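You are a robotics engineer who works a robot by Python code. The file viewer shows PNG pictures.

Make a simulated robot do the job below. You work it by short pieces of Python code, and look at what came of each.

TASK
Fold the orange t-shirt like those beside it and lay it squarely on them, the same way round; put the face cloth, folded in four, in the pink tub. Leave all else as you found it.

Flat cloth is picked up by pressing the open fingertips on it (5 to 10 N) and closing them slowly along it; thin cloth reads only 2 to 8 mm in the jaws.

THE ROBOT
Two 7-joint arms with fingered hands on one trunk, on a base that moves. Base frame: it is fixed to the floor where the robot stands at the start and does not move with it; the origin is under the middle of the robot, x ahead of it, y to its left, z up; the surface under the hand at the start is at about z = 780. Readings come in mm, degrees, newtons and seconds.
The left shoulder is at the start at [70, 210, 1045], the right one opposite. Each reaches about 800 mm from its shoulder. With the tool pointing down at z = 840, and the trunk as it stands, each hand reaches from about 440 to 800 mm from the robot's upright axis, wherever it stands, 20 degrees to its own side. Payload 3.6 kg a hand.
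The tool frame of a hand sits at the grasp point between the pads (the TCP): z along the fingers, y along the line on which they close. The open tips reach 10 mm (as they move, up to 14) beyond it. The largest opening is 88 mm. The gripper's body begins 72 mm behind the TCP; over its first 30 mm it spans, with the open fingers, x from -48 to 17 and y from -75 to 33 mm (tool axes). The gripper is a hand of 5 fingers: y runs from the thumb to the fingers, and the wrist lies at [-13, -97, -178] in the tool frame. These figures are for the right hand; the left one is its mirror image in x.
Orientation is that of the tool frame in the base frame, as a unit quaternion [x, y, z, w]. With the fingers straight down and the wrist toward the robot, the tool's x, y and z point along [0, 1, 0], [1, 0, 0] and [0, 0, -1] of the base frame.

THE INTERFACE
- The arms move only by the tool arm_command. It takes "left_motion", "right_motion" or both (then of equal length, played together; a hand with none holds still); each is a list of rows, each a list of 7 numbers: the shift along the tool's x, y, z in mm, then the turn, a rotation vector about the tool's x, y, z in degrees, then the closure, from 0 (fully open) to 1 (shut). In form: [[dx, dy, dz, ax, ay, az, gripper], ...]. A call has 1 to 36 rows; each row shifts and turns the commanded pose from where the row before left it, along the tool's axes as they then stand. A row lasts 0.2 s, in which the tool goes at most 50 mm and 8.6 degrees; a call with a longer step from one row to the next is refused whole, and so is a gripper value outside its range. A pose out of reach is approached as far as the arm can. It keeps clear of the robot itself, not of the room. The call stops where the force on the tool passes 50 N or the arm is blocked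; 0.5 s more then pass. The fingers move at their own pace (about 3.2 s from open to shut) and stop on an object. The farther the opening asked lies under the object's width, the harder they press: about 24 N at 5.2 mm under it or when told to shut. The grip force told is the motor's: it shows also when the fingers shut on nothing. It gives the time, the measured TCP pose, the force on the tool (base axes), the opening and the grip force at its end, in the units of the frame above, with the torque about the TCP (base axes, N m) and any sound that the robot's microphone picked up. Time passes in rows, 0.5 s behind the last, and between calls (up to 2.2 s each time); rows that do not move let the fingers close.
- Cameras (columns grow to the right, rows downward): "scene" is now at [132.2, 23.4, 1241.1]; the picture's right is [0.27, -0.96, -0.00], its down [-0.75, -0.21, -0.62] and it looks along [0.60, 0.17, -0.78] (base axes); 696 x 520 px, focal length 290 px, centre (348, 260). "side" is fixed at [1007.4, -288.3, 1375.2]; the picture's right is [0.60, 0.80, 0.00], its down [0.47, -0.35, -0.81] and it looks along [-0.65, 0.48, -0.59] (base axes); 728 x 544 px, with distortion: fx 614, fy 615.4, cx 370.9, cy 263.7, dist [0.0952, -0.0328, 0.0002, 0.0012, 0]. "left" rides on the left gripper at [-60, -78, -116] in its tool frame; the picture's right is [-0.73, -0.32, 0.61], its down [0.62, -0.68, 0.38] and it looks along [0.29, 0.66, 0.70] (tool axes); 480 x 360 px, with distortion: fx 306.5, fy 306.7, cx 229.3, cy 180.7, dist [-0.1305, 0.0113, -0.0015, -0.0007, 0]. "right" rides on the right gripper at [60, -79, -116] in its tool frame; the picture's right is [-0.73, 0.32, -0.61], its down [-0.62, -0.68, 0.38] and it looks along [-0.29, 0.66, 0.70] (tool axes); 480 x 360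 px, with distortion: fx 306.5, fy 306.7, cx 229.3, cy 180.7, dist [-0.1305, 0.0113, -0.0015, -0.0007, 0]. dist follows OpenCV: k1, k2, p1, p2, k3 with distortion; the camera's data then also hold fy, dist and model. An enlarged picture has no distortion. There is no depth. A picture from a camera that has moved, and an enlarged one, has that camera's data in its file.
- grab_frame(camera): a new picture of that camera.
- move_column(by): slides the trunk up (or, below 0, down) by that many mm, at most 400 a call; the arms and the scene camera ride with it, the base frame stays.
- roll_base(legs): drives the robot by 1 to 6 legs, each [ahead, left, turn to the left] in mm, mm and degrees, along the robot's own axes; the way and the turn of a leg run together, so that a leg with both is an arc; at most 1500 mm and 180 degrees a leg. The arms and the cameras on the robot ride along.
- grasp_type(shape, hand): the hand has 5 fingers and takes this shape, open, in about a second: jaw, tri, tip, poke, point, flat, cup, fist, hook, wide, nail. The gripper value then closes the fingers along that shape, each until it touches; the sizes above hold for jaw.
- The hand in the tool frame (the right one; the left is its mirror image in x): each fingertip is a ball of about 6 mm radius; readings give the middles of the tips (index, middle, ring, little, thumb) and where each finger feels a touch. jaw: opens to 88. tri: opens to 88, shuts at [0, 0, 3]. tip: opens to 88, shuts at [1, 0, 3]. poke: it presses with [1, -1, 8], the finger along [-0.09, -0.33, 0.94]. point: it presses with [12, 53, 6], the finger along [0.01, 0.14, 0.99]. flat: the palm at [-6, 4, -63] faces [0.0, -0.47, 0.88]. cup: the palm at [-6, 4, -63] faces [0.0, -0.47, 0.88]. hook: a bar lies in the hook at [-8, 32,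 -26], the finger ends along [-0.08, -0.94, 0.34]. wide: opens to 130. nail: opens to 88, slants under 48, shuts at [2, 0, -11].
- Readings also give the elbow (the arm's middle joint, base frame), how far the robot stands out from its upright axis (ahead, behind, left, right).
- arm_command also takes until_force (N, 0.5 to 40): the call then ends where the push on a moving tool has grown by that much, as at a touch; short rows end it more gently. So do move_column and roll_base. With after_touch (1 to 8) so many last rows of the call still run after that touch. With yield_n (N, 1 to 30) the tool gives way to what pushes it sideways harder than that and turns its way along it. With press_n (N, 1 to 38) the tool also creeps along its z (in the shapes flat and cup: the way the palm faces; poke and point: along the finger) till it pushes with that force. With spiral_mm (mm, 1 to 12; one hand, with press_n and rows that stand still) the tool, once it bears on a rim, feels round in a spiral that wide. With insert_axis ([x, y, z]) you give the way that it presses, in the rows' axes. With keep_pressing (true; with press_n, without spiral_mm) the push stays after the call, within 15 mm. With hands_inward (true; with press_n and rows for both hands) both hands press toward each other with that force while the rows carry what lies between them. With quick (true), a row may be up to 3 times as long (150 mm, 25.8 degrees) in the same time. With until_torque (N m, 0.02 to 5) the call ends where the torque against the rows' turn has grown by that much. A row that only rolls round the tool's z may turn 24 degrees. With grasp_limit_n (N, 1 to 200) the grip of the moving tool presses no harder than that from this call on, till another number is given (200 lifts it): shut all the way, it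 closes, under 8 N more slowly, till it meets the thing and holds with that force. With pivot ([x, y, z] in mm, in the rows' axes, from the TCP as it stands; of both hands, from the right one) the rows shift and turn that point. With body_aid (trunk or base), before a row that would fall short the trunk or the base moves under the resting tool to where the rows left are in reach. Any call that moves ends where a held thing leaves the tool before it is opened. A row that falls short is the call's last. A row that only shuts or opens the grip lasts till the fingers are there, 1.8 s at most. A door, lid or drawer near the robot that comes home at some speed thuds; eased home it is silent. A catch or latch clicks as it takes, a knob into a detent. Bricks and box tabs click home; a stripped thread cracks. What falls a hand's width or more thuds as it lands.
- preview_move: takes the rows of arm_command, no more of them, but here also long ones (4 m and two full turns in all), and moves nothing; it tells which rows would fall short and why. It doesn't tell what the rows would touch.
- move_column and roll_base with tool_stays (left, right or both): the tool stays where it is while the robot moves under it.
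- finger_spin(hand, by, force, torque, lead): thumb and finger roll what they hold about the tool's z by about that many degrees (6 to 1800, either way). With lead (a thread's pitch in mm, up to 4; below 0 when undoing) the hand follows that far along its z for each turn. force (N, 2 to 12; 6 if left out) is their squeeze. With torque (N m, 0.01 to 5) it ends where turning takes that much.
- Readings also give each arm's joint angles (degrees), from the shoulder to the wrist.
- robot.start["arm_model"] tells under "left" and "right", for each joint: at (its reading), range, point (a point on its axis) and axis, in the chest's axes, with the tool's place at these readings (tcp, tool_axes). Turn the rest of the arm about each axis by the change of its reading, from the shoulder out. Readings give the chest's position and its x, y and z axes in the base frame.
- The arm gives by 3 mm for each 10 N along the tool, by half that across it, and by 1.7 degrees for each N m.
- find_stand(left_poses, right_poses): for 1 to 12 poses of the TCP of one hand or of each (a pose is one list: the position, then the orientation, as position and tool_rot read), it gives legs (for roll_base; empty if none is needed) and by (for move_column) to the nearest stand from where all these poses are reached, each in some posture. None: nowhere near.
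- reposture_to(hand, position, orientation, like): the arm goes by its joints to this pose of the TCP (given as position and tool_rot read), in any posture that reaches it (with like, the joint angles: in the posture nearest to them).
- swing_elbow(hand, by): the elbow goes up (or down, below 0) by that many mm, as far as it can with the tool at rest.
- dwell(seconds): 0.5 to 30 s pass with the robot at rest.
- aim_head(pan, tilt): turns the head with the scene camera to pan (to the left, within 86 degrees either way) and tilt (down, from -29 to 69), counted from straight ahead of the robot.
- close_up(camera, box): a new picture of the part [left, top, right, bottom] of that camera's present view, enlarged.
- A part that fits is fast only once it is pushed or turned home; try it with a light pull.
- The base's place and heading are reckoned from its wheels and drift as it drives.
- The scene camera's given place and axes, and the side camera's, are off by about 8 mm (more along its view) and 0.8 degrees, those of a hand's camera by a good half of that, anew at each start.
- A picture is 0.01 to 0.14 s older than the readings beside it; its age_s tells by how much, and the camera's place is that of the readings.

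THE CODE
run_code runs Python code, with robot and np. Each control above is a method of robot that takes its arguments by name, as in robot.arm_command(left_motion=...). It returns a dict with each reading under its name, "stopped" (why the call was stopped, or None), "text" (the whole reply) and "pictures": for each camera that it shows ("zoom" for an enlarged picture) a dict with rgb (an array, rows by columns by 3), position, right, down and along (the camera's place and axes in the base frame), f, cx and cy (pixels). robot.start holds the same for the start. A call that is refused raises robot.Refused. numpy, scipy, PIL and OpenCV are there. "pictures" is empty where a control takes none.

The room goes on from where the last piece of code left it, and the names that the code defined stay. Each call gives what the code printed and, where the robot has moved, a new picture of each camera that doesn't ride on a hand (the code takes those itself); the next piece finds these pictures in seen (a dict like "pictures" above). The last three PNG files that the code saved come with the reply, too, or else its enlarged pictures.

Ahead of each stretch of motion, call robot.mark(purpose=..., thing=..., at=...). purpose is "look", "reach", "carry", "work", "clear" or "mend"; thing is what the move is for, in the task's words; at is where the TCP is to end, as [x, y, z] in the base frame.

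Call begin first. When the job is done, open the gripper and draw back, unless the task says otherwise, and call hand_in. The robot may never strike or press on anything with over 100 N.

Request:
begin()

```text
The code runs in /workdir/runs/start0.
time: 0.0
left_position: [489.0, 333.0, 952.1]
left_tool_rot: [0.707, 0.707, 0.0, 0.0]
left_contact_force: [0.0, 0.0, 0.0]
left_torque: [0.0, 0.0, 0.0]
left_grip_width: 87.8
left_finger_force: 0.1
left_shape: jaw
left_fingertips: [[-5.0, 49.4, 2.6], [9.9, 50.2, 2.7], [23.1, 49.7, 0.3], [36.0, 48.3, -15.9], [0.6, -49.5, 0.6]]
left_joint angles: [125.2, 78.3, -112.2, 118.2, 77.7, -69.1, 42.2]
left_elbow: [148.9, 505.0, 1087.0]
right_position: [567.9, -151.5, 980.2]
right_tool_rot: [0.707, 0.707, -0.001, -0.001]
right_contact_force: [0.0, 0.0, 0.0]
right_torque: [0.0, 0.0, 0.0]
right_grip_width: 87.8
right_finger_force: 0.0
right_shape: jaw
right_fingertips: [[5.2, 49.2, 1.6], [-9.0, 50.5, 2.3], [-22.7, 50.3, -0.1], [-36.1, 47.1, -16.1], [0.0, -50.2, 1.3]]
right_joint angles: [120.5, 41.9, -108.9, 103.3, -100.8, 68.7, -115.8]
right_elbow: [287.0, -395.0, 1162.0]
trunk travel left (down, up): [-581.0, 359.0]
robot x, y, heading: [-0.4, -2.8, 0.1]
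stands out: [630.0, 270.0, 580.0, 470.0]
chest position: [2.7, 0.7, 1044.7]
chest axes: [[1.0, 0.0, -0.0026], [0.0, 1.0, -0.0007], [0.0026, 0.0007, 1.0]]
head pan, tilt: [15.9, 51.4]
at 0 s; pictures: scene, side
```

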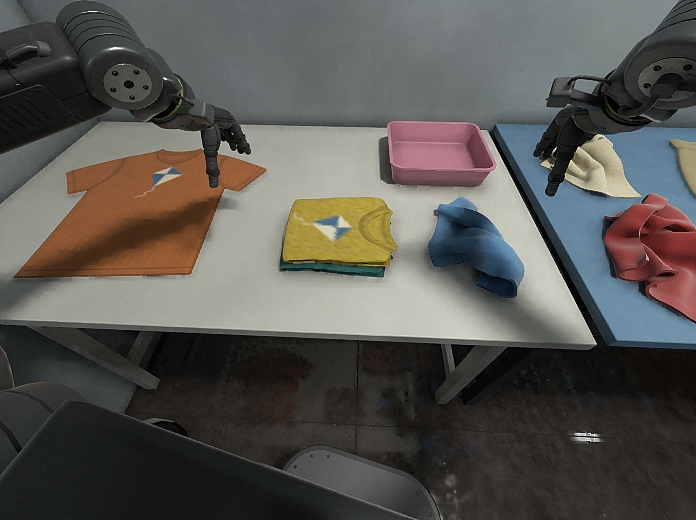

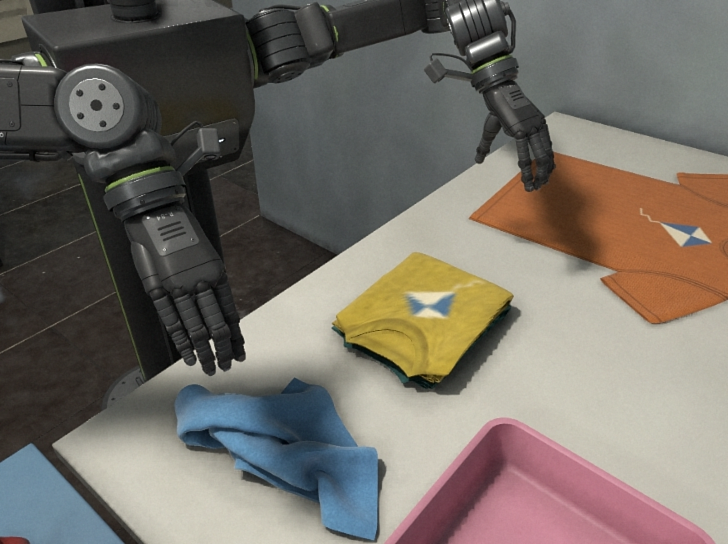

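```python
import json, os
print(robot.start.keys())
for k,v in robot.start['pictures'].items():
    print(k,{a:b for a,b in v.items() if a!='rgb'})
print(robot.start['arm_model'])
from PIL import Image
def save(p,name):
    Image.fromarray(p['rgb']).save(name)
r=robot.close_up(camera='scene',box=[260,170,420,290]); print(r['text']); save(r['pictures']['zoom'],'a.png')
r=robot.close_up(camera='side',box=[310,230,540,410]); save(r['pictures']['zoom'],'b.png')
r=robot.close_up(camera='side',box=[160,360,400,544]); save(r['pictures']['zoom'],'c.png')
print({a:b for a,b in r['pictures']['zoom'].items() if a!='rgb'}, r['pictures']['zoom']['rgb'].shape)
```

```text
dict_keys(['stopped', 'text', 'time', 'left_position', 'left_tool_rot', 'left_contact_force', 'left_torque', 'left_grip_width', 'left_finger_force', 'left_shape', 'left_fingertips', 'left_joint angles', 'left_elbow', 'right_position', 'right_tool_rot', 'right_contact_force', 'right_torque', 'right_grip_width', 'right_finger_force', 'right_shape', 'right_fingertips', 'right_joint angles', 'right_elbow', 'trunk travel left (down, up)', 'robot x, y, heading', 'stands out', 'chest position', 'chest axes', 'head pan, tilt', 'pictures', 'arm_model'])
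scene {'position': array([ 132.2,   23.4, 1241.1]), 'right': array([ 2.743e-01, -9.617e-01, -1.000e-04]), 'down': array([-0.7535, -0.2148, -0.6214]), 'along': array([ 0.5976,  0.1705, -0.7835]), 'f': 290.4, 'cx': 348.0, 'cy': 260.0, 'age_s': 0.046}
right {'position': array([ 489.2,  -91.5, 1096.5]), 'right': array([ 0.3227, -0.7254,  0.608 ]), 'down': array([-0.6808, -0.6242, -0.3833]), 'along': array([ 0.6576, -0.2903, -0.6952]), 'f': 306.5, 'cx': 229.3, 'cy': 180.7, 'fy': 306.7, 'dist': array([-0.1305,  0.0113, -0.0015, -0.0007,  0.    ]), 'model': 'radial', 'age_s': 0.041}
left {'position': array([ 411.8,  274.3, 1069.3]), 'right': array([-0.3226, -0.7261, -0.6073]), 'down': array([-0.6811,  0.6236, -0.3839]), 'along': array([ 0.6574,  0.2898, -0.6956]), 'f': 306.5, 'cx': 229.3, 'cy': 180.7, 'fy': 306.7, 'dist': array([-0.1305,  0.0113, -0.0015, -0.0007,  0.    ]), 'model': 'radial', 'age_s': 0.037}
side {'position': array([1007.4, -288.3, 1375.2]), 'right': array([0.5975, 0.8019, 0.    ]), 'down': array([ 0.4726, -0.3521, -0.8079]), 'along': array([-0.6478,  0.4827, -0.5894]), 'f': 614.0, 'cx': 370.9, 'cy': 263.7, 'fy': 615.4, 'dist': array([ 0.0952, -0.0328,  0.0002,  0.0012,  0.    ]), 'model': 'radial', 'age_s': 0.02}
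{'left': {'at': [125.2, 78.33, -112.24, 118.22, 77.68, -69.13, 42.23], 'range': [[-66.0, 170.0], [-23.0, 147.0], [-147.0, 147.0], [2.0, 144.0], [-164.0, 164.0], [-81.0, 81.0], [-172.0, 172.0]], 'point': [[67.3, 141.7, 0.4], [67.3, 209.6, 0.5], [82.5, 299.7, 11.3], [145.8, 504.5, 42.8], [234.7, 468.5, 61.3], [386.5, 344.2, 87.9], [419.8, 344.2, 44.1]], 'axis': [[0.0, -1.0, -0.0007], [-0.5785, -0.0005, 0.8157], [-0.165, -0.9793, -0.1177], [0.2331, 0.0772, -0.9694], [-0.7664, 0.6281, -0.1343], [-0.535, -0.74, -0.4077], [-0.6052, -0.001, 0.7961]], 'slides': [False, False, False, False, False, False, False], 'tcp': [484.1, 331.8, -89.5], 'tool_axes': [[0.0, 1.0, 0.0012], [1.0, 0.0, 0.0043], [0.0043, 0.0012, -1.0]]}, 'right': {'at': [120.48, 41.94, -108.86, 103.31, -100.77, 68.67, -115.8], 'range': [[-66.0, 170.0], [-23.0, 147.0], [-147.0, 147.0], [2.0, 144.0], [-164.0, 164.0], [-81.0, 81.0], [-172.0, 172.0]], 'point': [[67.3, -143.1, 0.2], [67.3, -211.0, 0.2], [126.2, -272.5, 35.0], [284.3, -395.6, 117.6], [357.8, -331.7, 124.5], [465.2, -165.5, 115.8], [498.5, -165.5, 72.0]], 'axis': [[0.0, -1.0, -0.0007], [0.5094, 0.0006, -0.8605], [0.6401, -0.6686, 0.3785], [-0.2961, 0.2399, 0.9245], [0.5426, 0.8389, -0.0439], [-0.7169, 0.4352, -0.5446], [0.6051, 0.0006, -0.7961]], 'slides': [False, False, False, False, False, False, False], 'tcp': [562.8, -152.8, -61.6], 'tool_axes': [[-0.0005, 1.0, 0.0005], [1.0, 0.0005, 0.0042], [0.0042, 0.0005, -1.0]]}}
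4.33 times; it has an f, cx and cy of its own
{'position': array([1007.4, -288.3, 1375.2]), 'right': array([0.5975, 0.8019, 0.    ]), 'down': array([ 0.4726, -0.3521, -0.8079]), 'along': array([-0.6478,  0.4827, -0.5894]), 'f': 1854.2, 'cx': 634.9, 'cy': -286.8, 'age_s': 0.02} (543, 728, 3)
at 0 s; pictures: a.png, b.png, c.png
```

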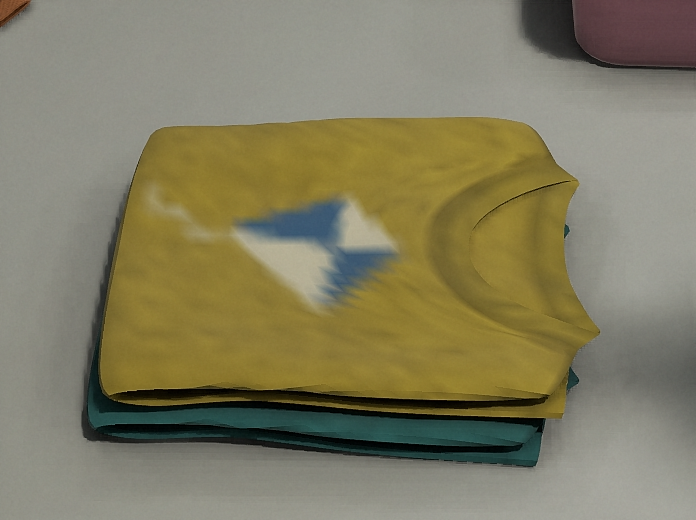

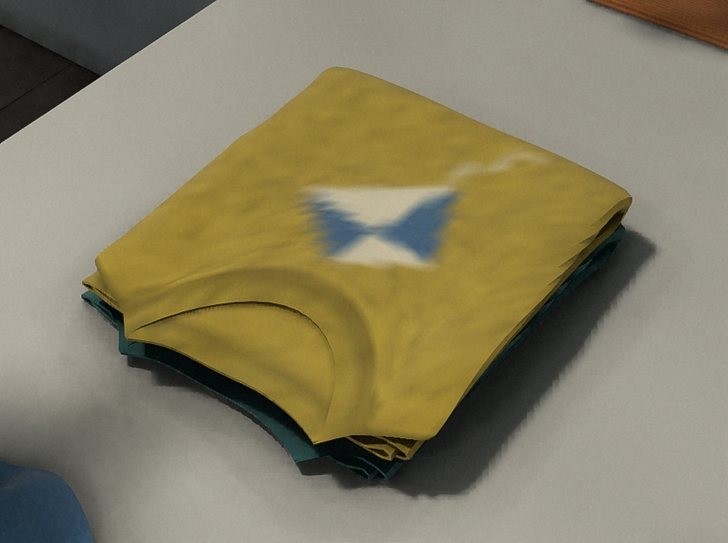

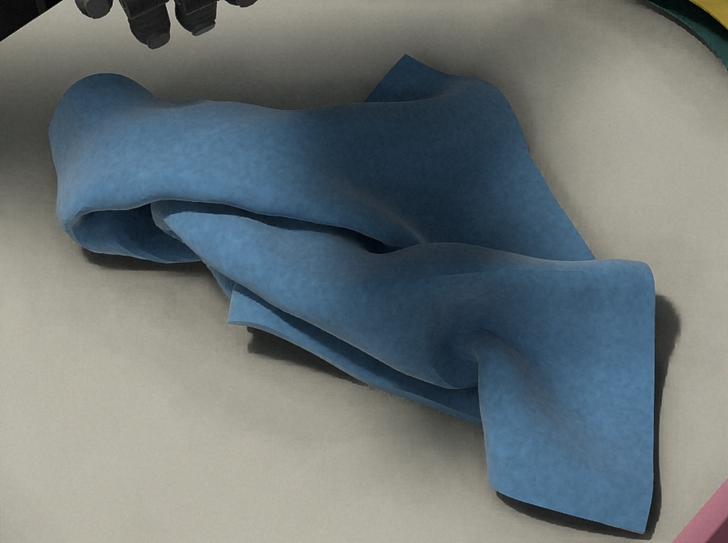

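```python
Z={}
def cu(cam,box,name):
    r=robot.close_up(camera=cam,box=box); p=r['pictures']['zoom']; save(p,name+'.png'); Z[name]=p; return p
S0=robot.start['pictures']
cu('scene',[0,110,290,300],'a')
cu('scene',[410,180,550,310],'b')
cu('scene',[490,110,696,340],'c')
```

```text
at 0 s; pictures: a.png, b.png, c.png
```

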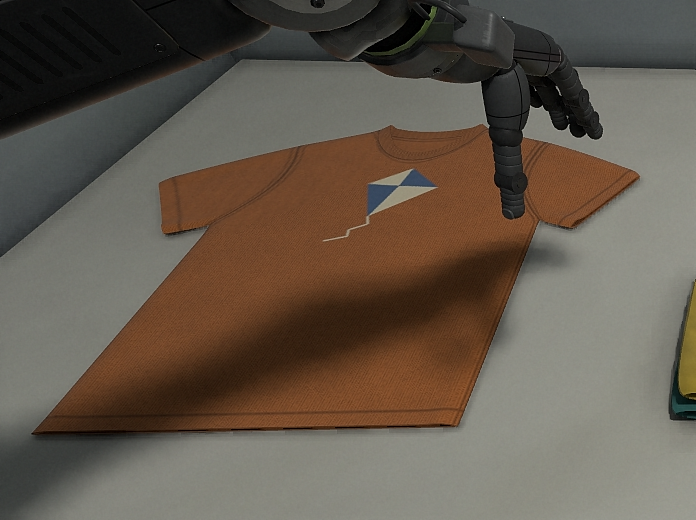

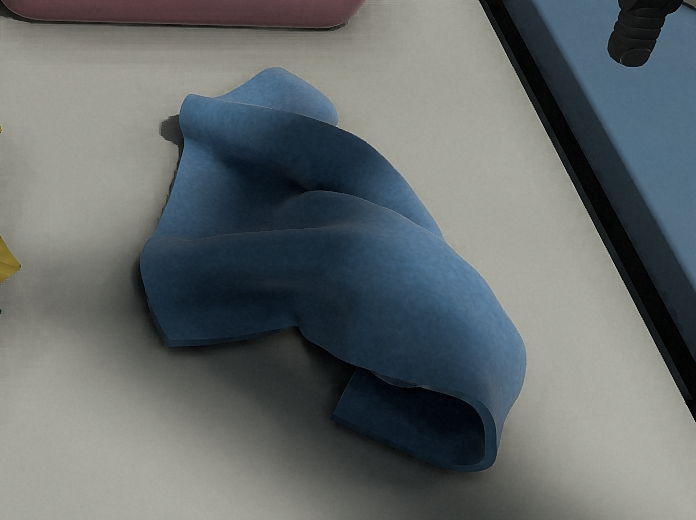

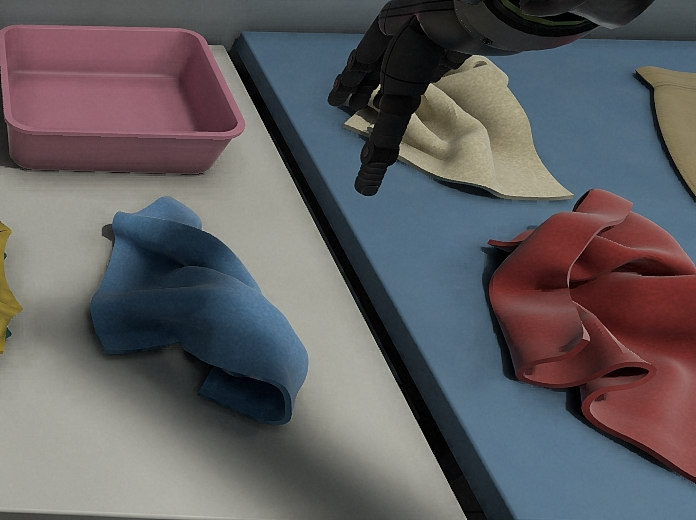

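```python
save(S0['left'],'l.png'); save(S0['right'],'r.png')
cu('side',[450,130,728,340],'d')
```

```text
at 0 s; pictures: l.png, r.png, d.png
```

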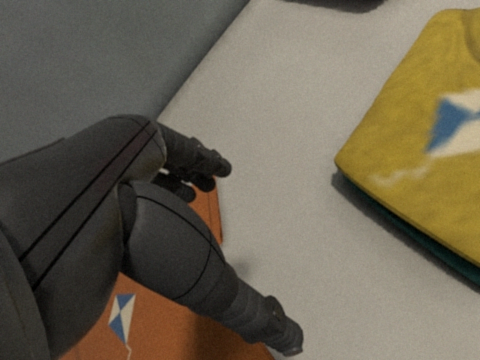

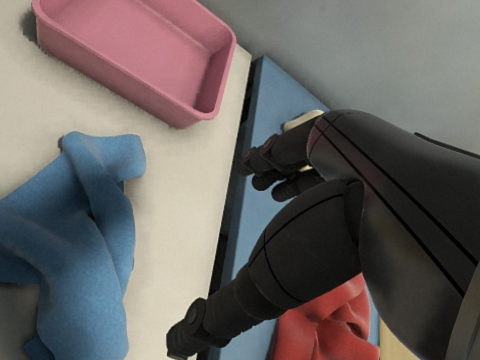

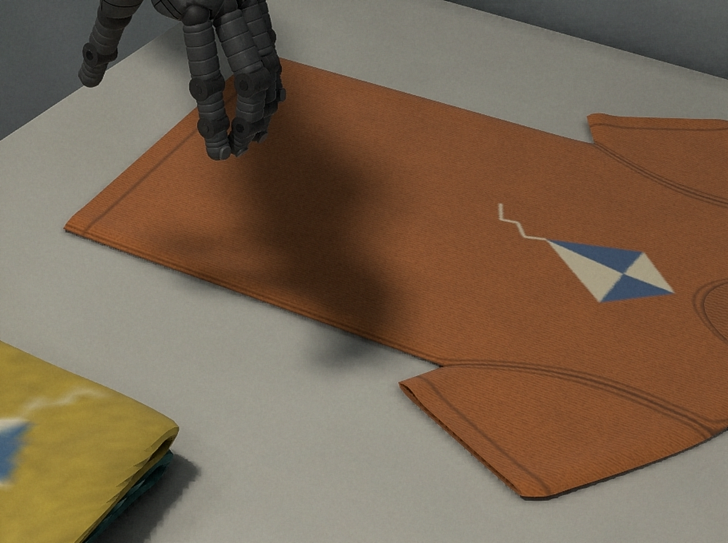

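```python
import cv2
from scipy.spatial.transform import Rotation as Rot
np.set_printoptions(precision=1,suppress=True,linewidth=160)
def ray(p,u,v):
    if 'dist' in p:
        K=np.array([[p['f'],0,p['cx']],[0,p.get('fy',p['f']),p['cy']],[0,0,1]])
        x,y=cv2.undistortPoints(np.array([[[u,v]]],float),K,np.array(p['dist'],float))[0,0]
    else:
        x=(u-p['cx'])/p['f']; y=(v-p['cy'])/p['f']
    d=p['along']+x*p['right']+y*p['down']
    return d/np.linalg.norm(d)
def bp(p,u,v,z=780):
    d=ray(p,u,v); return p['position']+d*(z-p['position'][2])/d[2]
def proj(p,P):
    P=np.atleast_2d(np.array(P,float))-p['position']
    z=P@p['along']; x=P@p['right']/z; y=P@p['down']/z
    if 'dist' in p:
        k1,k2,p1,p2,k3=p['dist']; r2=x*x+y*y; s=1+k1*r2+k2*r2*r2+k3*r2**3
        x,y=x*s+2*p1*x*y+p2*(r2+2*x*x), y*s+p1*(r2+2*y*y)+2*p2*x*y
    return np.stack([p['f']*x+p['cx'],p.get('fy',p['f'])*y+p['cy']],-1)
def tri(*obs):
    A=np.zeros((3,3));b=np.zeros(3)
    for p,u,v in obs:
        d=ray(p,u,v);M=np.eye(3)-np.outer(d,d);A+=M;b+=M@p['position']
    X=np.linalg.solve(A,b)
    res=[np.linalg.norm((np.eye(3)-np.outer(ray(p,u,v),ray(p,u,v)))@(X-p['position'])) for p,u,v in obs]
    return X,np.array(res)
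a=Z['a'];d=Z['d']
for n,(u,v) in dict(hemL=(33,433),hemR=(458,426),pitL=(208,227),pitR=(539,221),slL_lo=(163,234),slL_hi=(159,183),slR_lo=(573,227),slR_hi=(640,176),shL=(302,146),shR=(545,142),neckL=(391,126),neckR=(484,125),kite_top=(413,169),kite_bot=(368,215)).items():
    print(n,bp(a,u,v,782))
print('side')
for n,(u,v) in dict(hemR=(65,229),pitR=(443,364),slR_lo=(400,383),slR_hi=(524,498),pitL=(593,142),slL_lo=(589,115),kite_top=(674,293),kite_bot=(547,240)).items():
    print(n,bp(d,u,v,782))
print(tri((a,458,426),(d,65,229)),tri((a,413,169),(d,674,293)),tri((a,368,215),(d,547,240)),tri((a,573,227),(d,400,383)),tri((a,640,176),(d,524,498)))
sc=S0['scene']
for n,(u,v) in dict(tfl=(0,320),tfr=(596,344),tbr=(488,130),tbl=(100,122),bfl=(612,342),bbl=(495,125)).items(): print(n,bp(sc,u,v,780))
def topview(p,x0,x1,y0,y1,z=782,s=1.0,grid=50):
    xs=np.arange(x1,x0,-1/s); ys=np.arange(y1,y0,-1/s)
    X,Y=np.meshgrid(xs,ys,indexing='ij')
    uv=proj(p,np.stack([X.ravel(),Y.ravel(),np.full(X.size,z)],-1)).reshape(X.shape+(2,)).astype(np.float32)
    im=cv2.remap(p['rgb'],uv[...,0],uv[...,1],cv2.INTER_CUBIC).copy()
    if grid:
        ov=im.copy()
        for x in np.arange(np.ceil(x0/grid)*grid,x1,grid):
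            r=int((x1-x)*s); cv2.line(ov,(0,r),(im.shape[1],r),(255,255,255),1); cv2.putText(im,str(int(x)),(2,r-2),0,0.4,(0,255,255),1);cv2.putText(ov,str(int(x)),(2,r-2),0,0.4,(0,255,255),1)
        for y in np.arange(np.ceil(y0/grid)*grid,y1,grid):
            c=int((y1-y)*s); cv2.line(ov,(c,0),(c,im.shape[0]),(255,255,255),1); cv2.putText(im,str(int(y)),(c+2,12),0,0.4,(0,255,255),1);cv2.putText(ov,str(int(y)),(c+2,12),0,0.4,(0,255,255),1)
        im=cv2.addWeighted(im,0.75,ov,0.25,0)
    return im
Image.fromarray(topview(sc,150,1100,-600,1000,s=0.8,grid=100)).save('t.png')
Image.fromarray(topview(S0['side'],150,1100,-600,1000,s=0.8,grid=100)).save('t2.png')
```

```text
hemL [265.2 731.5 782. ]
hemR [364.9 407.3 782. ]
pitL [514.  807.5 782. ]
pitR [616.7 483.1 782. ]
slL_lo [492.2 842.7 782. ]
slL_hi [560.8 921.4 782. ]
slR_lo [617.6 444.1 782. ]
slR_hi [718.2 416.8 782. ]
shL [664.2 822.6 782. ]
shR [749.4 554.1 782. ]
neckL [729.2 750.7 782. ]
neckR [761.9 644.1 782. ]
kite_top [660.3 668.7 782. ]
kite_bot [576.2 661.6 782. ]
side
hemR [351.5 422.9 782. ]
pitR [605.6 500.3 782. ]
slR_lo [601.8 462.7 782. ]
slR_hi [708.6 430.1 782. ]
pitL [501.4 833.3 782. ]
slL_lo [474.9 870.5 782. ]
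kite_top [648.9 689.  782. ]
kite_bot [561.1 680.3 782. ]
(array([363.1, 406.4, 790.1]), array([4.5, 4.5])) (array([656.1, 665.8, 790.3]), array([5., 5.])) (array([570.9, 655.9, 791.6]), array([4.5, 4.5])) (array([611. , 441.1, 792.6]), array([5.1, 5.1])) (array([713.1, 415.6, 789.2]), array([3.7, 3.7]))
tfl [189.5 670.  780. ]
tfr [ 426.  -317.8  780. ]
tbr [1105.9 -156.3  780. ]
tbl [ 813.7 1056.7  780. ]
bfl [ 437.1 -344.1  780. ]
bbl [1145.2 -178.4  780. ]
at 0 s; pictures: t.png, t2.png
```

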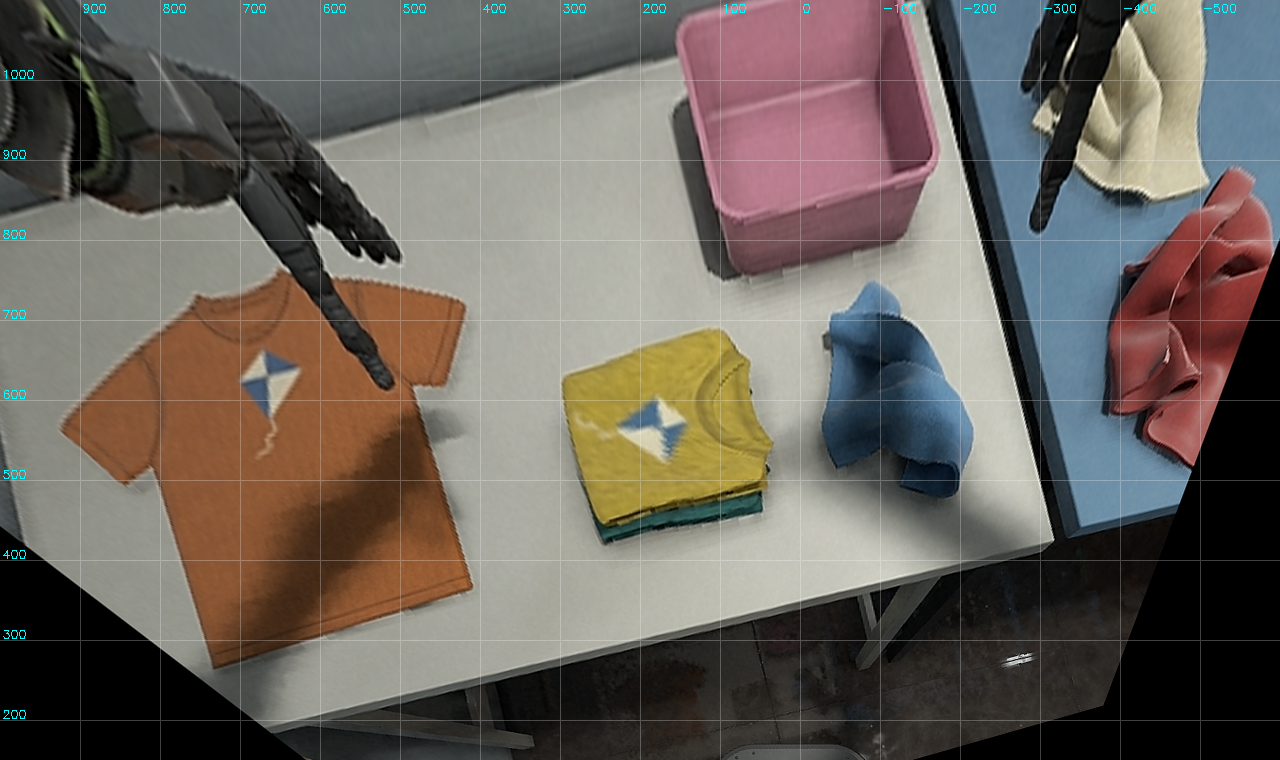

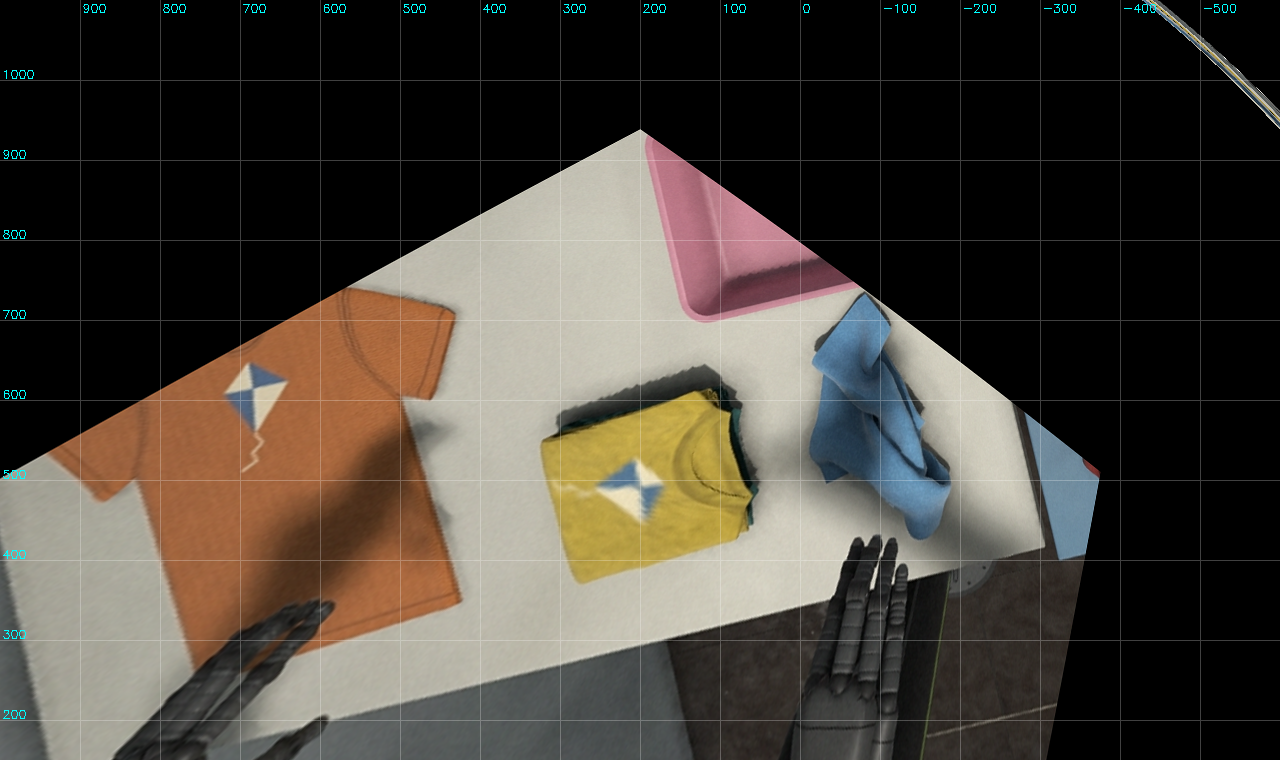

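```python
robot.mark(purpose='look',thing='face cloth',at=[567.9,-151.5,980.2])
r=robot.aim_head(pan=-38,tilt=42); print(r['text'])
```

```text
time: 1.6
left_position: [489.1, 333.4, 952.2]
left_tool_rot: [0.707, 0.707, -0.001, -0.001]
left_contact_force: [0.3, -0.1, 0.1]
left_torque: [0.01, 0.04, 0.0]
left_grip_width: 87.8
left_finger_force: 0.0
left_shape: jaw
left_fingertips: [[-5.0, 49.4, 2.6], [9.9, 50.2, 2.7], [23.1, 49.7, 0.3], [36.0, 48.3, -15.9], [0.6, -49.5, 0.6]]
left_joint angles: [125.2, 78.3, -112.2, 118.1, 77.8, -69.1, 42.1]
left_elbow: [148.9, 505.0, 1087.0]
right_position: [568.2, -151.6, 980.0]
right_tool_rot: [0.707, 0.707, -0.001, 0.0]
right_contact_force: [-0.2, 0.0, -0.2]
right_torque: [0.01, -0.04, -0.01]
right_grip_width: 87.8
right_finger_force: 0.0
right_shape: jaw
right_fingertips: [[5.2, 49.2, 1.6], [-9.0, 50.5, 2.3], [-22.7, 50.3, -0.1], [-36.1, 47.1, -16.1], [0.0, -50.2, 1.3]]
right_joint angles: [120.4, 41.9, -108.9, 103.2, -100.7, 68.7, -115.9]
right_elbow: [288.0, -394.9, 1162.0]
trunk travel left (down, up): [-581.0, 359.0]
robot x, y, heading: [-0.4, -2.8, 0.1]
stands out: [630.0, 270.0, 580.0, 470.0]
chest position: [2.7, 0.6, 1044.7]
chest axes: [[1.0, 0.0, -0.0025], [0.0, 1.0, -0.0006], [0.0025, 0.0006, 1.0]]
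head pan, tilt: [-37.8, 42.0]
at 2 s; pictures: scene, side
```

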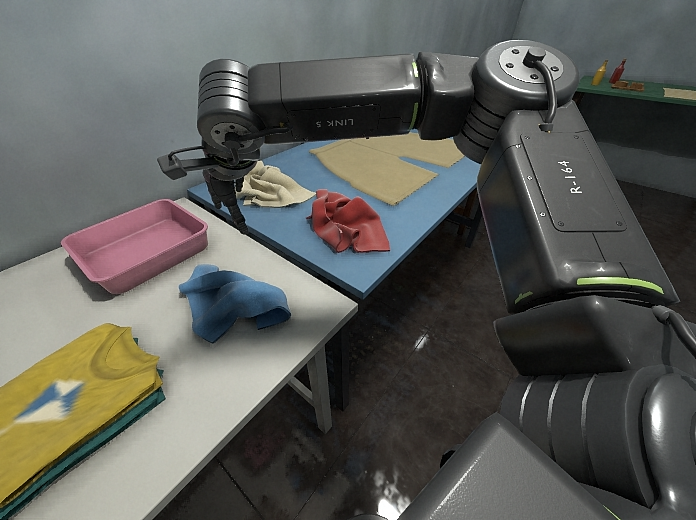

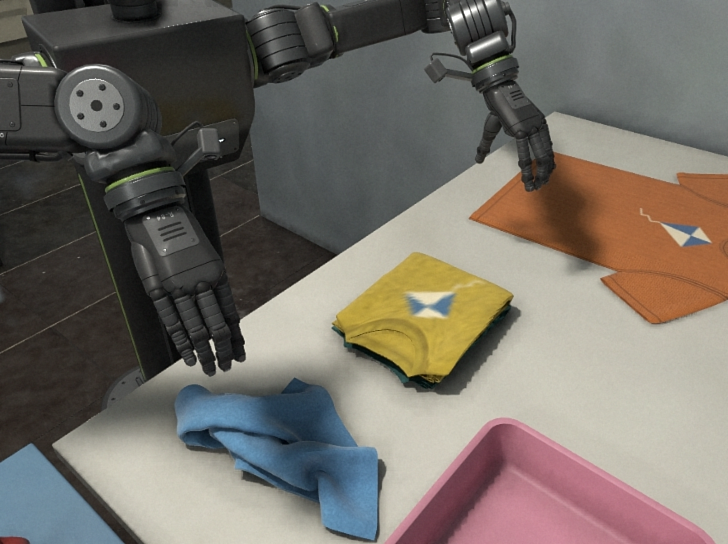

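```python
S1=dict(seen)
cu('scene',[215,140,335,230],'a1')
cu('scene',[290,175,410,265],'b1')
cu('scene',[170,255,300,352],'c1')
```

```text
at 2 s; pictures: a1.png, b1.png, c1.png
```

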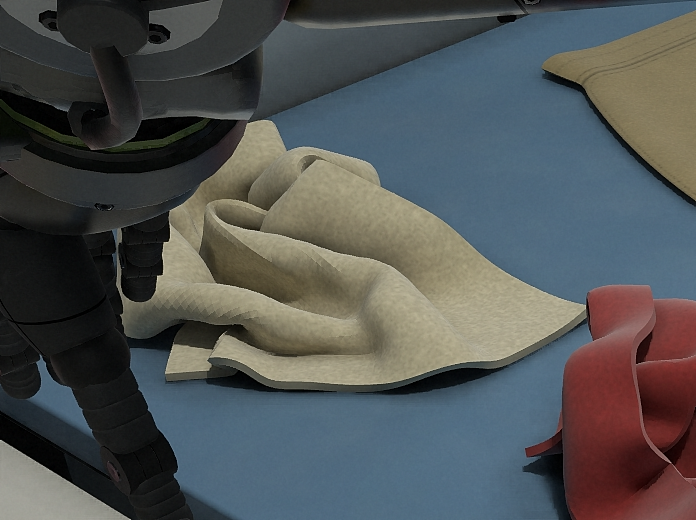

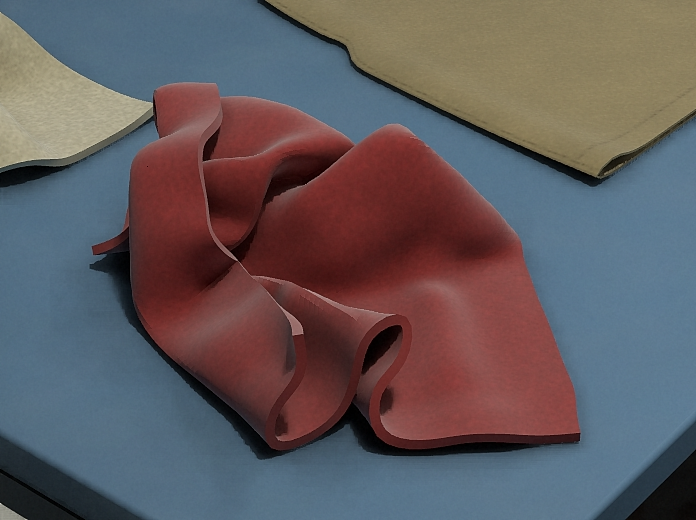

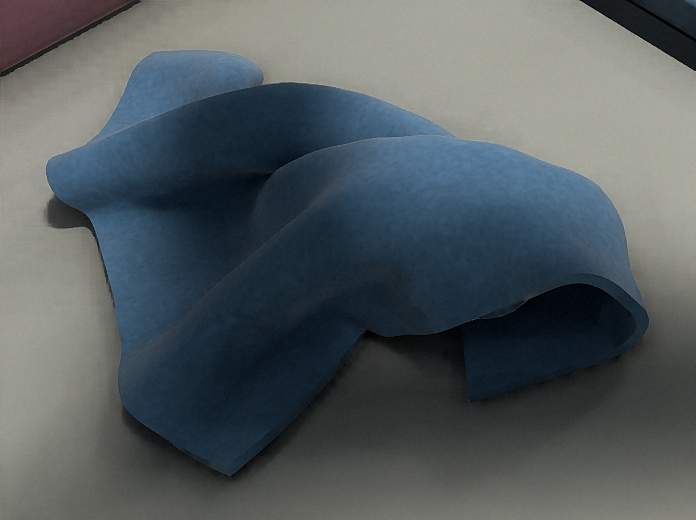

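```python
cu('scene',[60,315,190,412],'s1')
cu('side',[325,300,455,397],'s2')
cu('side',[410,270,540,397],'s3')
TH=np.radians(13.5); U=np.array([np.cos(TH),np.sin(TH),0]); V=np.array([-np.sin(TH),np.cos(TH),0])
def uv(P): P=np.array(P,float); return np.array([P@U,P@V,P[2]])
def xy(u,v,z): return u*U+v*V+np.array([0,0,z])
sd=S0['side']
print('wall foot',uv(bp(sd,261,216,0)),uv(bp(sd,330,251,0)))
print('table corners side',uv(bp(sd,53,443,780)),uv(bp(sd,553,112,780)),uv(bp(sd,728,160,780)))
print('scene floor',uv(bp(sc,125,413,0)),uv(bp(sc,160,335,0)))
print('legs', uv(bp(sc,155,388,0)),uv(bp(sc,440,403,0)))
```

```text
wall foot [-871.4  897.1    0. ] [-471.2  894.6    0. ]
table corners side [ 332.2 -392.5  780. ] [330. 875. 780.] [722.7 859.  780. ]
scene floor [330.7 859.1   0. ] [648.6 865.7   0. ]
legs [424.9 785.1   0. ] [ 417.4 -357.2    0. ]
at 2 s; pictures: s1.png, s2.png, s3.png
```

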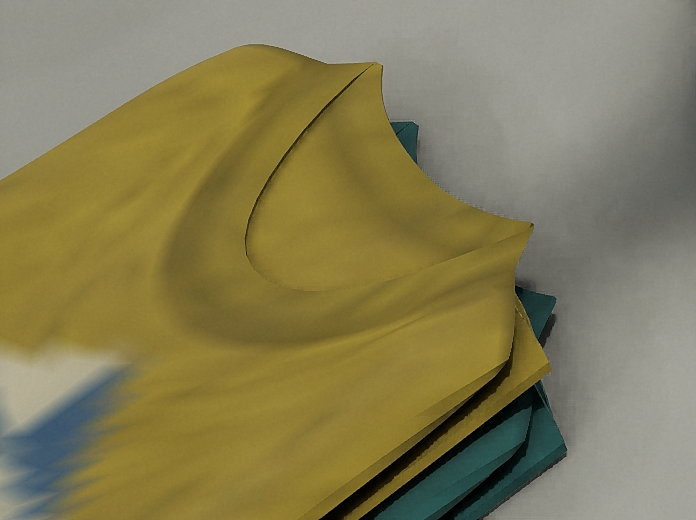

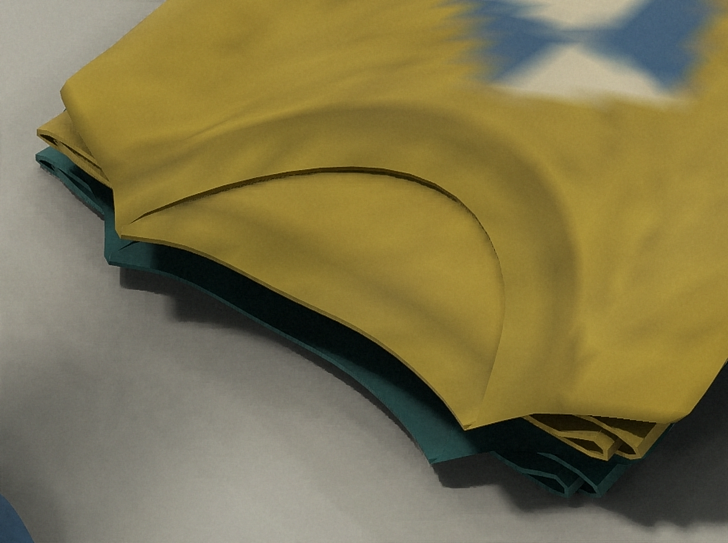

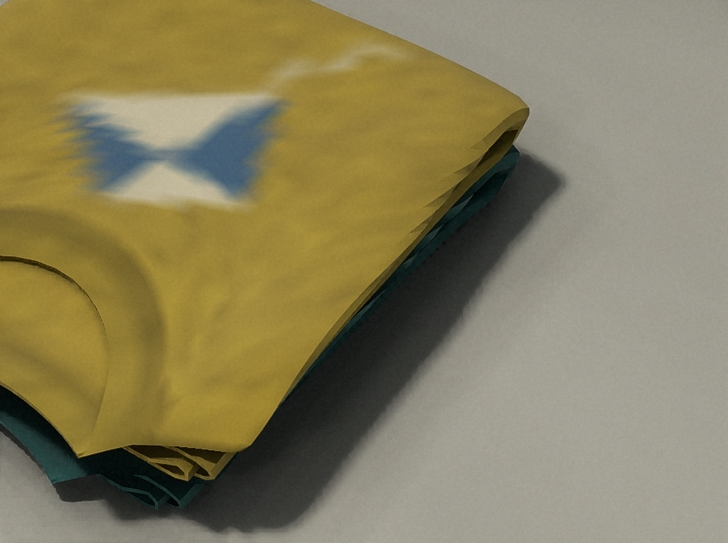

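```python
# reconstruct the first zooms' cameras (scene at start pose, side)
def zoomcam(p,box,shape):
    k=min(shape[1]/(box[2]-box[0]),shape[0]/(box[3]-box[1])); return k
pa=dict(S0['scene']); k=1254.0
print({n:(Z[n]['f'],Z[n]['cx'],Z[n]['cy']) for n in Z})
s1,s2,s3=Z['s1'],Z['s2'],Z['s3']
for n,o in dict(neck_near=((s1,533,225),(s2,122,236)),neck_far=((s1,380,64),(s2,468,428)),hem_near=((s1,550,370),(s2,38,131)),teal_neck_near=((s1,555,297),(s2,108,262)),teal_neck_far=((s1,418,124),(s2,435,462)),teal_hem=((s1,566,452),(s2,37,158)),sh_near=((s1,508,362),(s2,62,92))).items():
    X,res=tri(*o); print(n,uv(X),res)
# start zoom of the stack: scene box [260,170,420,290], 4.33x
pz=dict(S0['scene']); kk=4.333; pz['f']=290.4*kk; pz['cx']=(348-340)*kk+348; pz['cy']=(260-230)*kk+260
pz['rgb']=None
for n,(a_,b_,z) in dict(nl=(103,395,818),fl=(155,128,818),fr=(530,123,818),nr=(547,398,818),neckn=(599,333,820),neckf=(578,182,820),kt=(400,252,820),kb=(232,228,820),teal_nl=(85,430,783),teal_nr=(537,465,783)).items(): print(n,uv(bp(pz,a_,b_,z)))
a=Z['a']
SH={}
for n,(u_,v_) in dict(hemL=(33,433),hemR=(458,426),pitL=(208,227),pitR=(539,221),slL_lo=(163,234),slL_hi=(159,183),slR_lo=(573,227),slR_hi=(640,176),shL=(302,146),shR=(545,142),neckL=(391,126),neckR=(484,125),kite_top=(413,169),kite_bot=(368,215)).items():
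    SH[n]=uv(bp(a,u_,v_,785)); print(n,SH[n])
```

```text
{'a': (697.0, 835.2, 392.0), 'b': (1161.7, -180.0, 320.0), 'c': (656.6, -90.8, 339.1), 'd': (1598.9, -190.2, 345.2), 'a1': (1678.1, 769.8, 693.3), 'b1': (1678.1, 336.4, 491.1), 'c1': (1554.9, 953.0, 27.1), 's1': (1554.9, 1541.9, -294.1), 's2': (3442.9, 257.3, -201.1), 's3': (2641.7, -80.6, -26.8)}
neck_near [507.7 -82.1 815.1] [1.8 1.8]
neck_far [607.  -78.6 814.9] [1.5 1.5]
hem_near [463.  -63.1 809.6] [1.8 1.8]
teal_neck_near [496.3 -74.9 794.6] [1.6 1.6]
teal_neck_far [595.8 -75.5 793.4] [2. 2.]
teal_hem [452.4 -53.3 787.7] [1.9 1.9]
sh_near [466.2 -57.3 820.1] [1.8 1.8]
nl [461.5 125.5 818. ]
fl [636.1 130.3 818. ]
fr [648.2 -62.5 818. ]
nr [467.9 -64.2 818. ]
neckn [504.  -88.4 820. ]
neckf [602.1 -84.4 820. ]
kt [550.4   1.4 820. ]
kb [563.   81.8 820. ]
teal_nl [468.2 141.1 783. ]
teal_nr [457.5 -63.  783. ]
hemL [426.7 645.1 785. ]
hemR [447.8 308.8 785. ]
pitL [684.7 660.8 785. ]
pitR [708.7 323.6 785. ]
slL_lo [671.8 699.9 785. ]
slL_hi [756.3 760.  785. ]
slR_lo [700.5 285.7 785. ]
slR_hi [791.4 236.1 785. ]
shL [833.3 640.6 785. ]
shR [853.3 361.4 785. ]
neckL [879.4 556.  785. ]
neckR [886.2 445.4 785. ]
kite_top [793.8 492.8 785. ]
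kite_bot [711.  505.4 785. ]
at 2 s; pictures: none, as the robot has not moved
```

```python
def tv(p,u0,u1,v0,v1,z=783,s=1.0,grid=50,T=None):
    us=np.arange(u1,u0,-1/s); vs=np.arange(v1,v0,-1/s)
    A,B=np.meshgrid(us,vs,indexing='ij')
    P=A.ravel()[:,None]*U+B.ravel()[:,None]*V+np.array([0,0,z])
    q=proj(p,P).reshape(A.shape+(2,)).astype(np.float32)
    behind=((P-p['position'])@p['along']<=0).reshape(A.shape); q[behind]=-10
    im=cv2.remap(p['rgb'],q[...,0],q[...,1],cv2.INTER_CUBIC).copy()
    if grid:
        ov=im.copy()
        for x in np.arange(np.ceil(u0/grid)*grid,u1,grid):
            r=int(round((u1-x)*s)); cv2.line(ov,(0,r),(im.shape[1],r),(255,255,255),1)
            for o in (im,ov): cv2.putText(o,str(int(x)),(2,r-2),0,0.4,(0,255,255),1)
        for y in np.arange(np.ceil(v0/grid)*grid,v1,grid):
            c=int(round((v1-y)*s)); cv2.line(ov,(c,0),(c,im.shape[0]),(255,255,255),1)
            for o in (im,ov): cv2.putText(o,str(int(y)),(c+2,12),0,0.4,(0,255,255),1)
        im=cv2.addWeighted(im,0.75,ov,0.25,0)
    return im
pz['rgb']=np.array(Image.open('a.png').convert('RGB')) if False else None
pb=robot.close_up(camera='side',box=[310,230,540,410])['pictures']['zoom']
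i1=tv(S0['scene'],420,700,-120,180,z=818,s=2,grid=20); i2=tv(pb,420,700,-120,180,z=818,s=2,grid=20)
Image.fromarray(np.hstack([i1,i2])).save('t.png')
AM=robot.start['arm_model']
def fk(hand,q):
    m=AM[hand]; R=np.eye(3); t=np.zeros(3); pts=[];axs=[]
    for i in range(7):
        p=np.array(m['point'][i]); ax=np.array(m['axis'][i]); ax=ax/np.linalg.norm(ax)
        pts.append(R@p+t); axs.append(R@ax)
        Ri=Rot.from_rotvec(ax*np.radians(q[i]-m['at'][i])).as_matrix()
        t=t+R@(p-Ri@p); R=R@Ri
    return R@np.array(m['tcp'])+t, R@np.array(m['tool_axes']).T, np.array(pts),np.array(axs)
print(fk('left',AM['left']['at']))
r=robot.preview_move(left_motion=[[100,0,100,0,0,0,0]]); print(r['text']); print(r.keys())
```

```text
(array([484.1, 331.8, -89.5]), array([[ 0.,  1.,  0.],
       [ 1.,  0.,  0.],
       [ 0.,  0., -1.]]), array([[ 67.3, 141.7,   0.4],
       [ 67.3, 209.6,   0.5],
       [ 82.5, 299.7,  11.3],
       [145.8, 504.5,  42.8],
       [234.7, 468.5,  61.3],
       [386.5, 344.2,  87.9],
       [419.8, 344.2,  44.1]]), array([[ 0. , -1. , -0. ],
       [-0.6, -0. ,  0.8],
       [-0.2, -1. , -0.1],
       [ 0.2,  0.1, -1. ],
       [-0.8,  0.6, -0.1],
       [-0.5, -0.7, -0.4],
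       [-0.6, -0. ,  0.8]]))
every row is in reach
left fingertips at the last pose, as now bent (base frame): [[537.0, 427.0, 851.0], [538.0, 441.0, 850.0], [538.0, 455.0, 853.0], [536.0, 468.0, 869.0], [438.0, 432.0, 852.0]]
dict_keys(['stopped', 'text', 'every row is in reach', 'left fingertips at the last pose, as now bent (base frame)', 'pictures'])
at 2 s; pictures: scene, side, t.png
```

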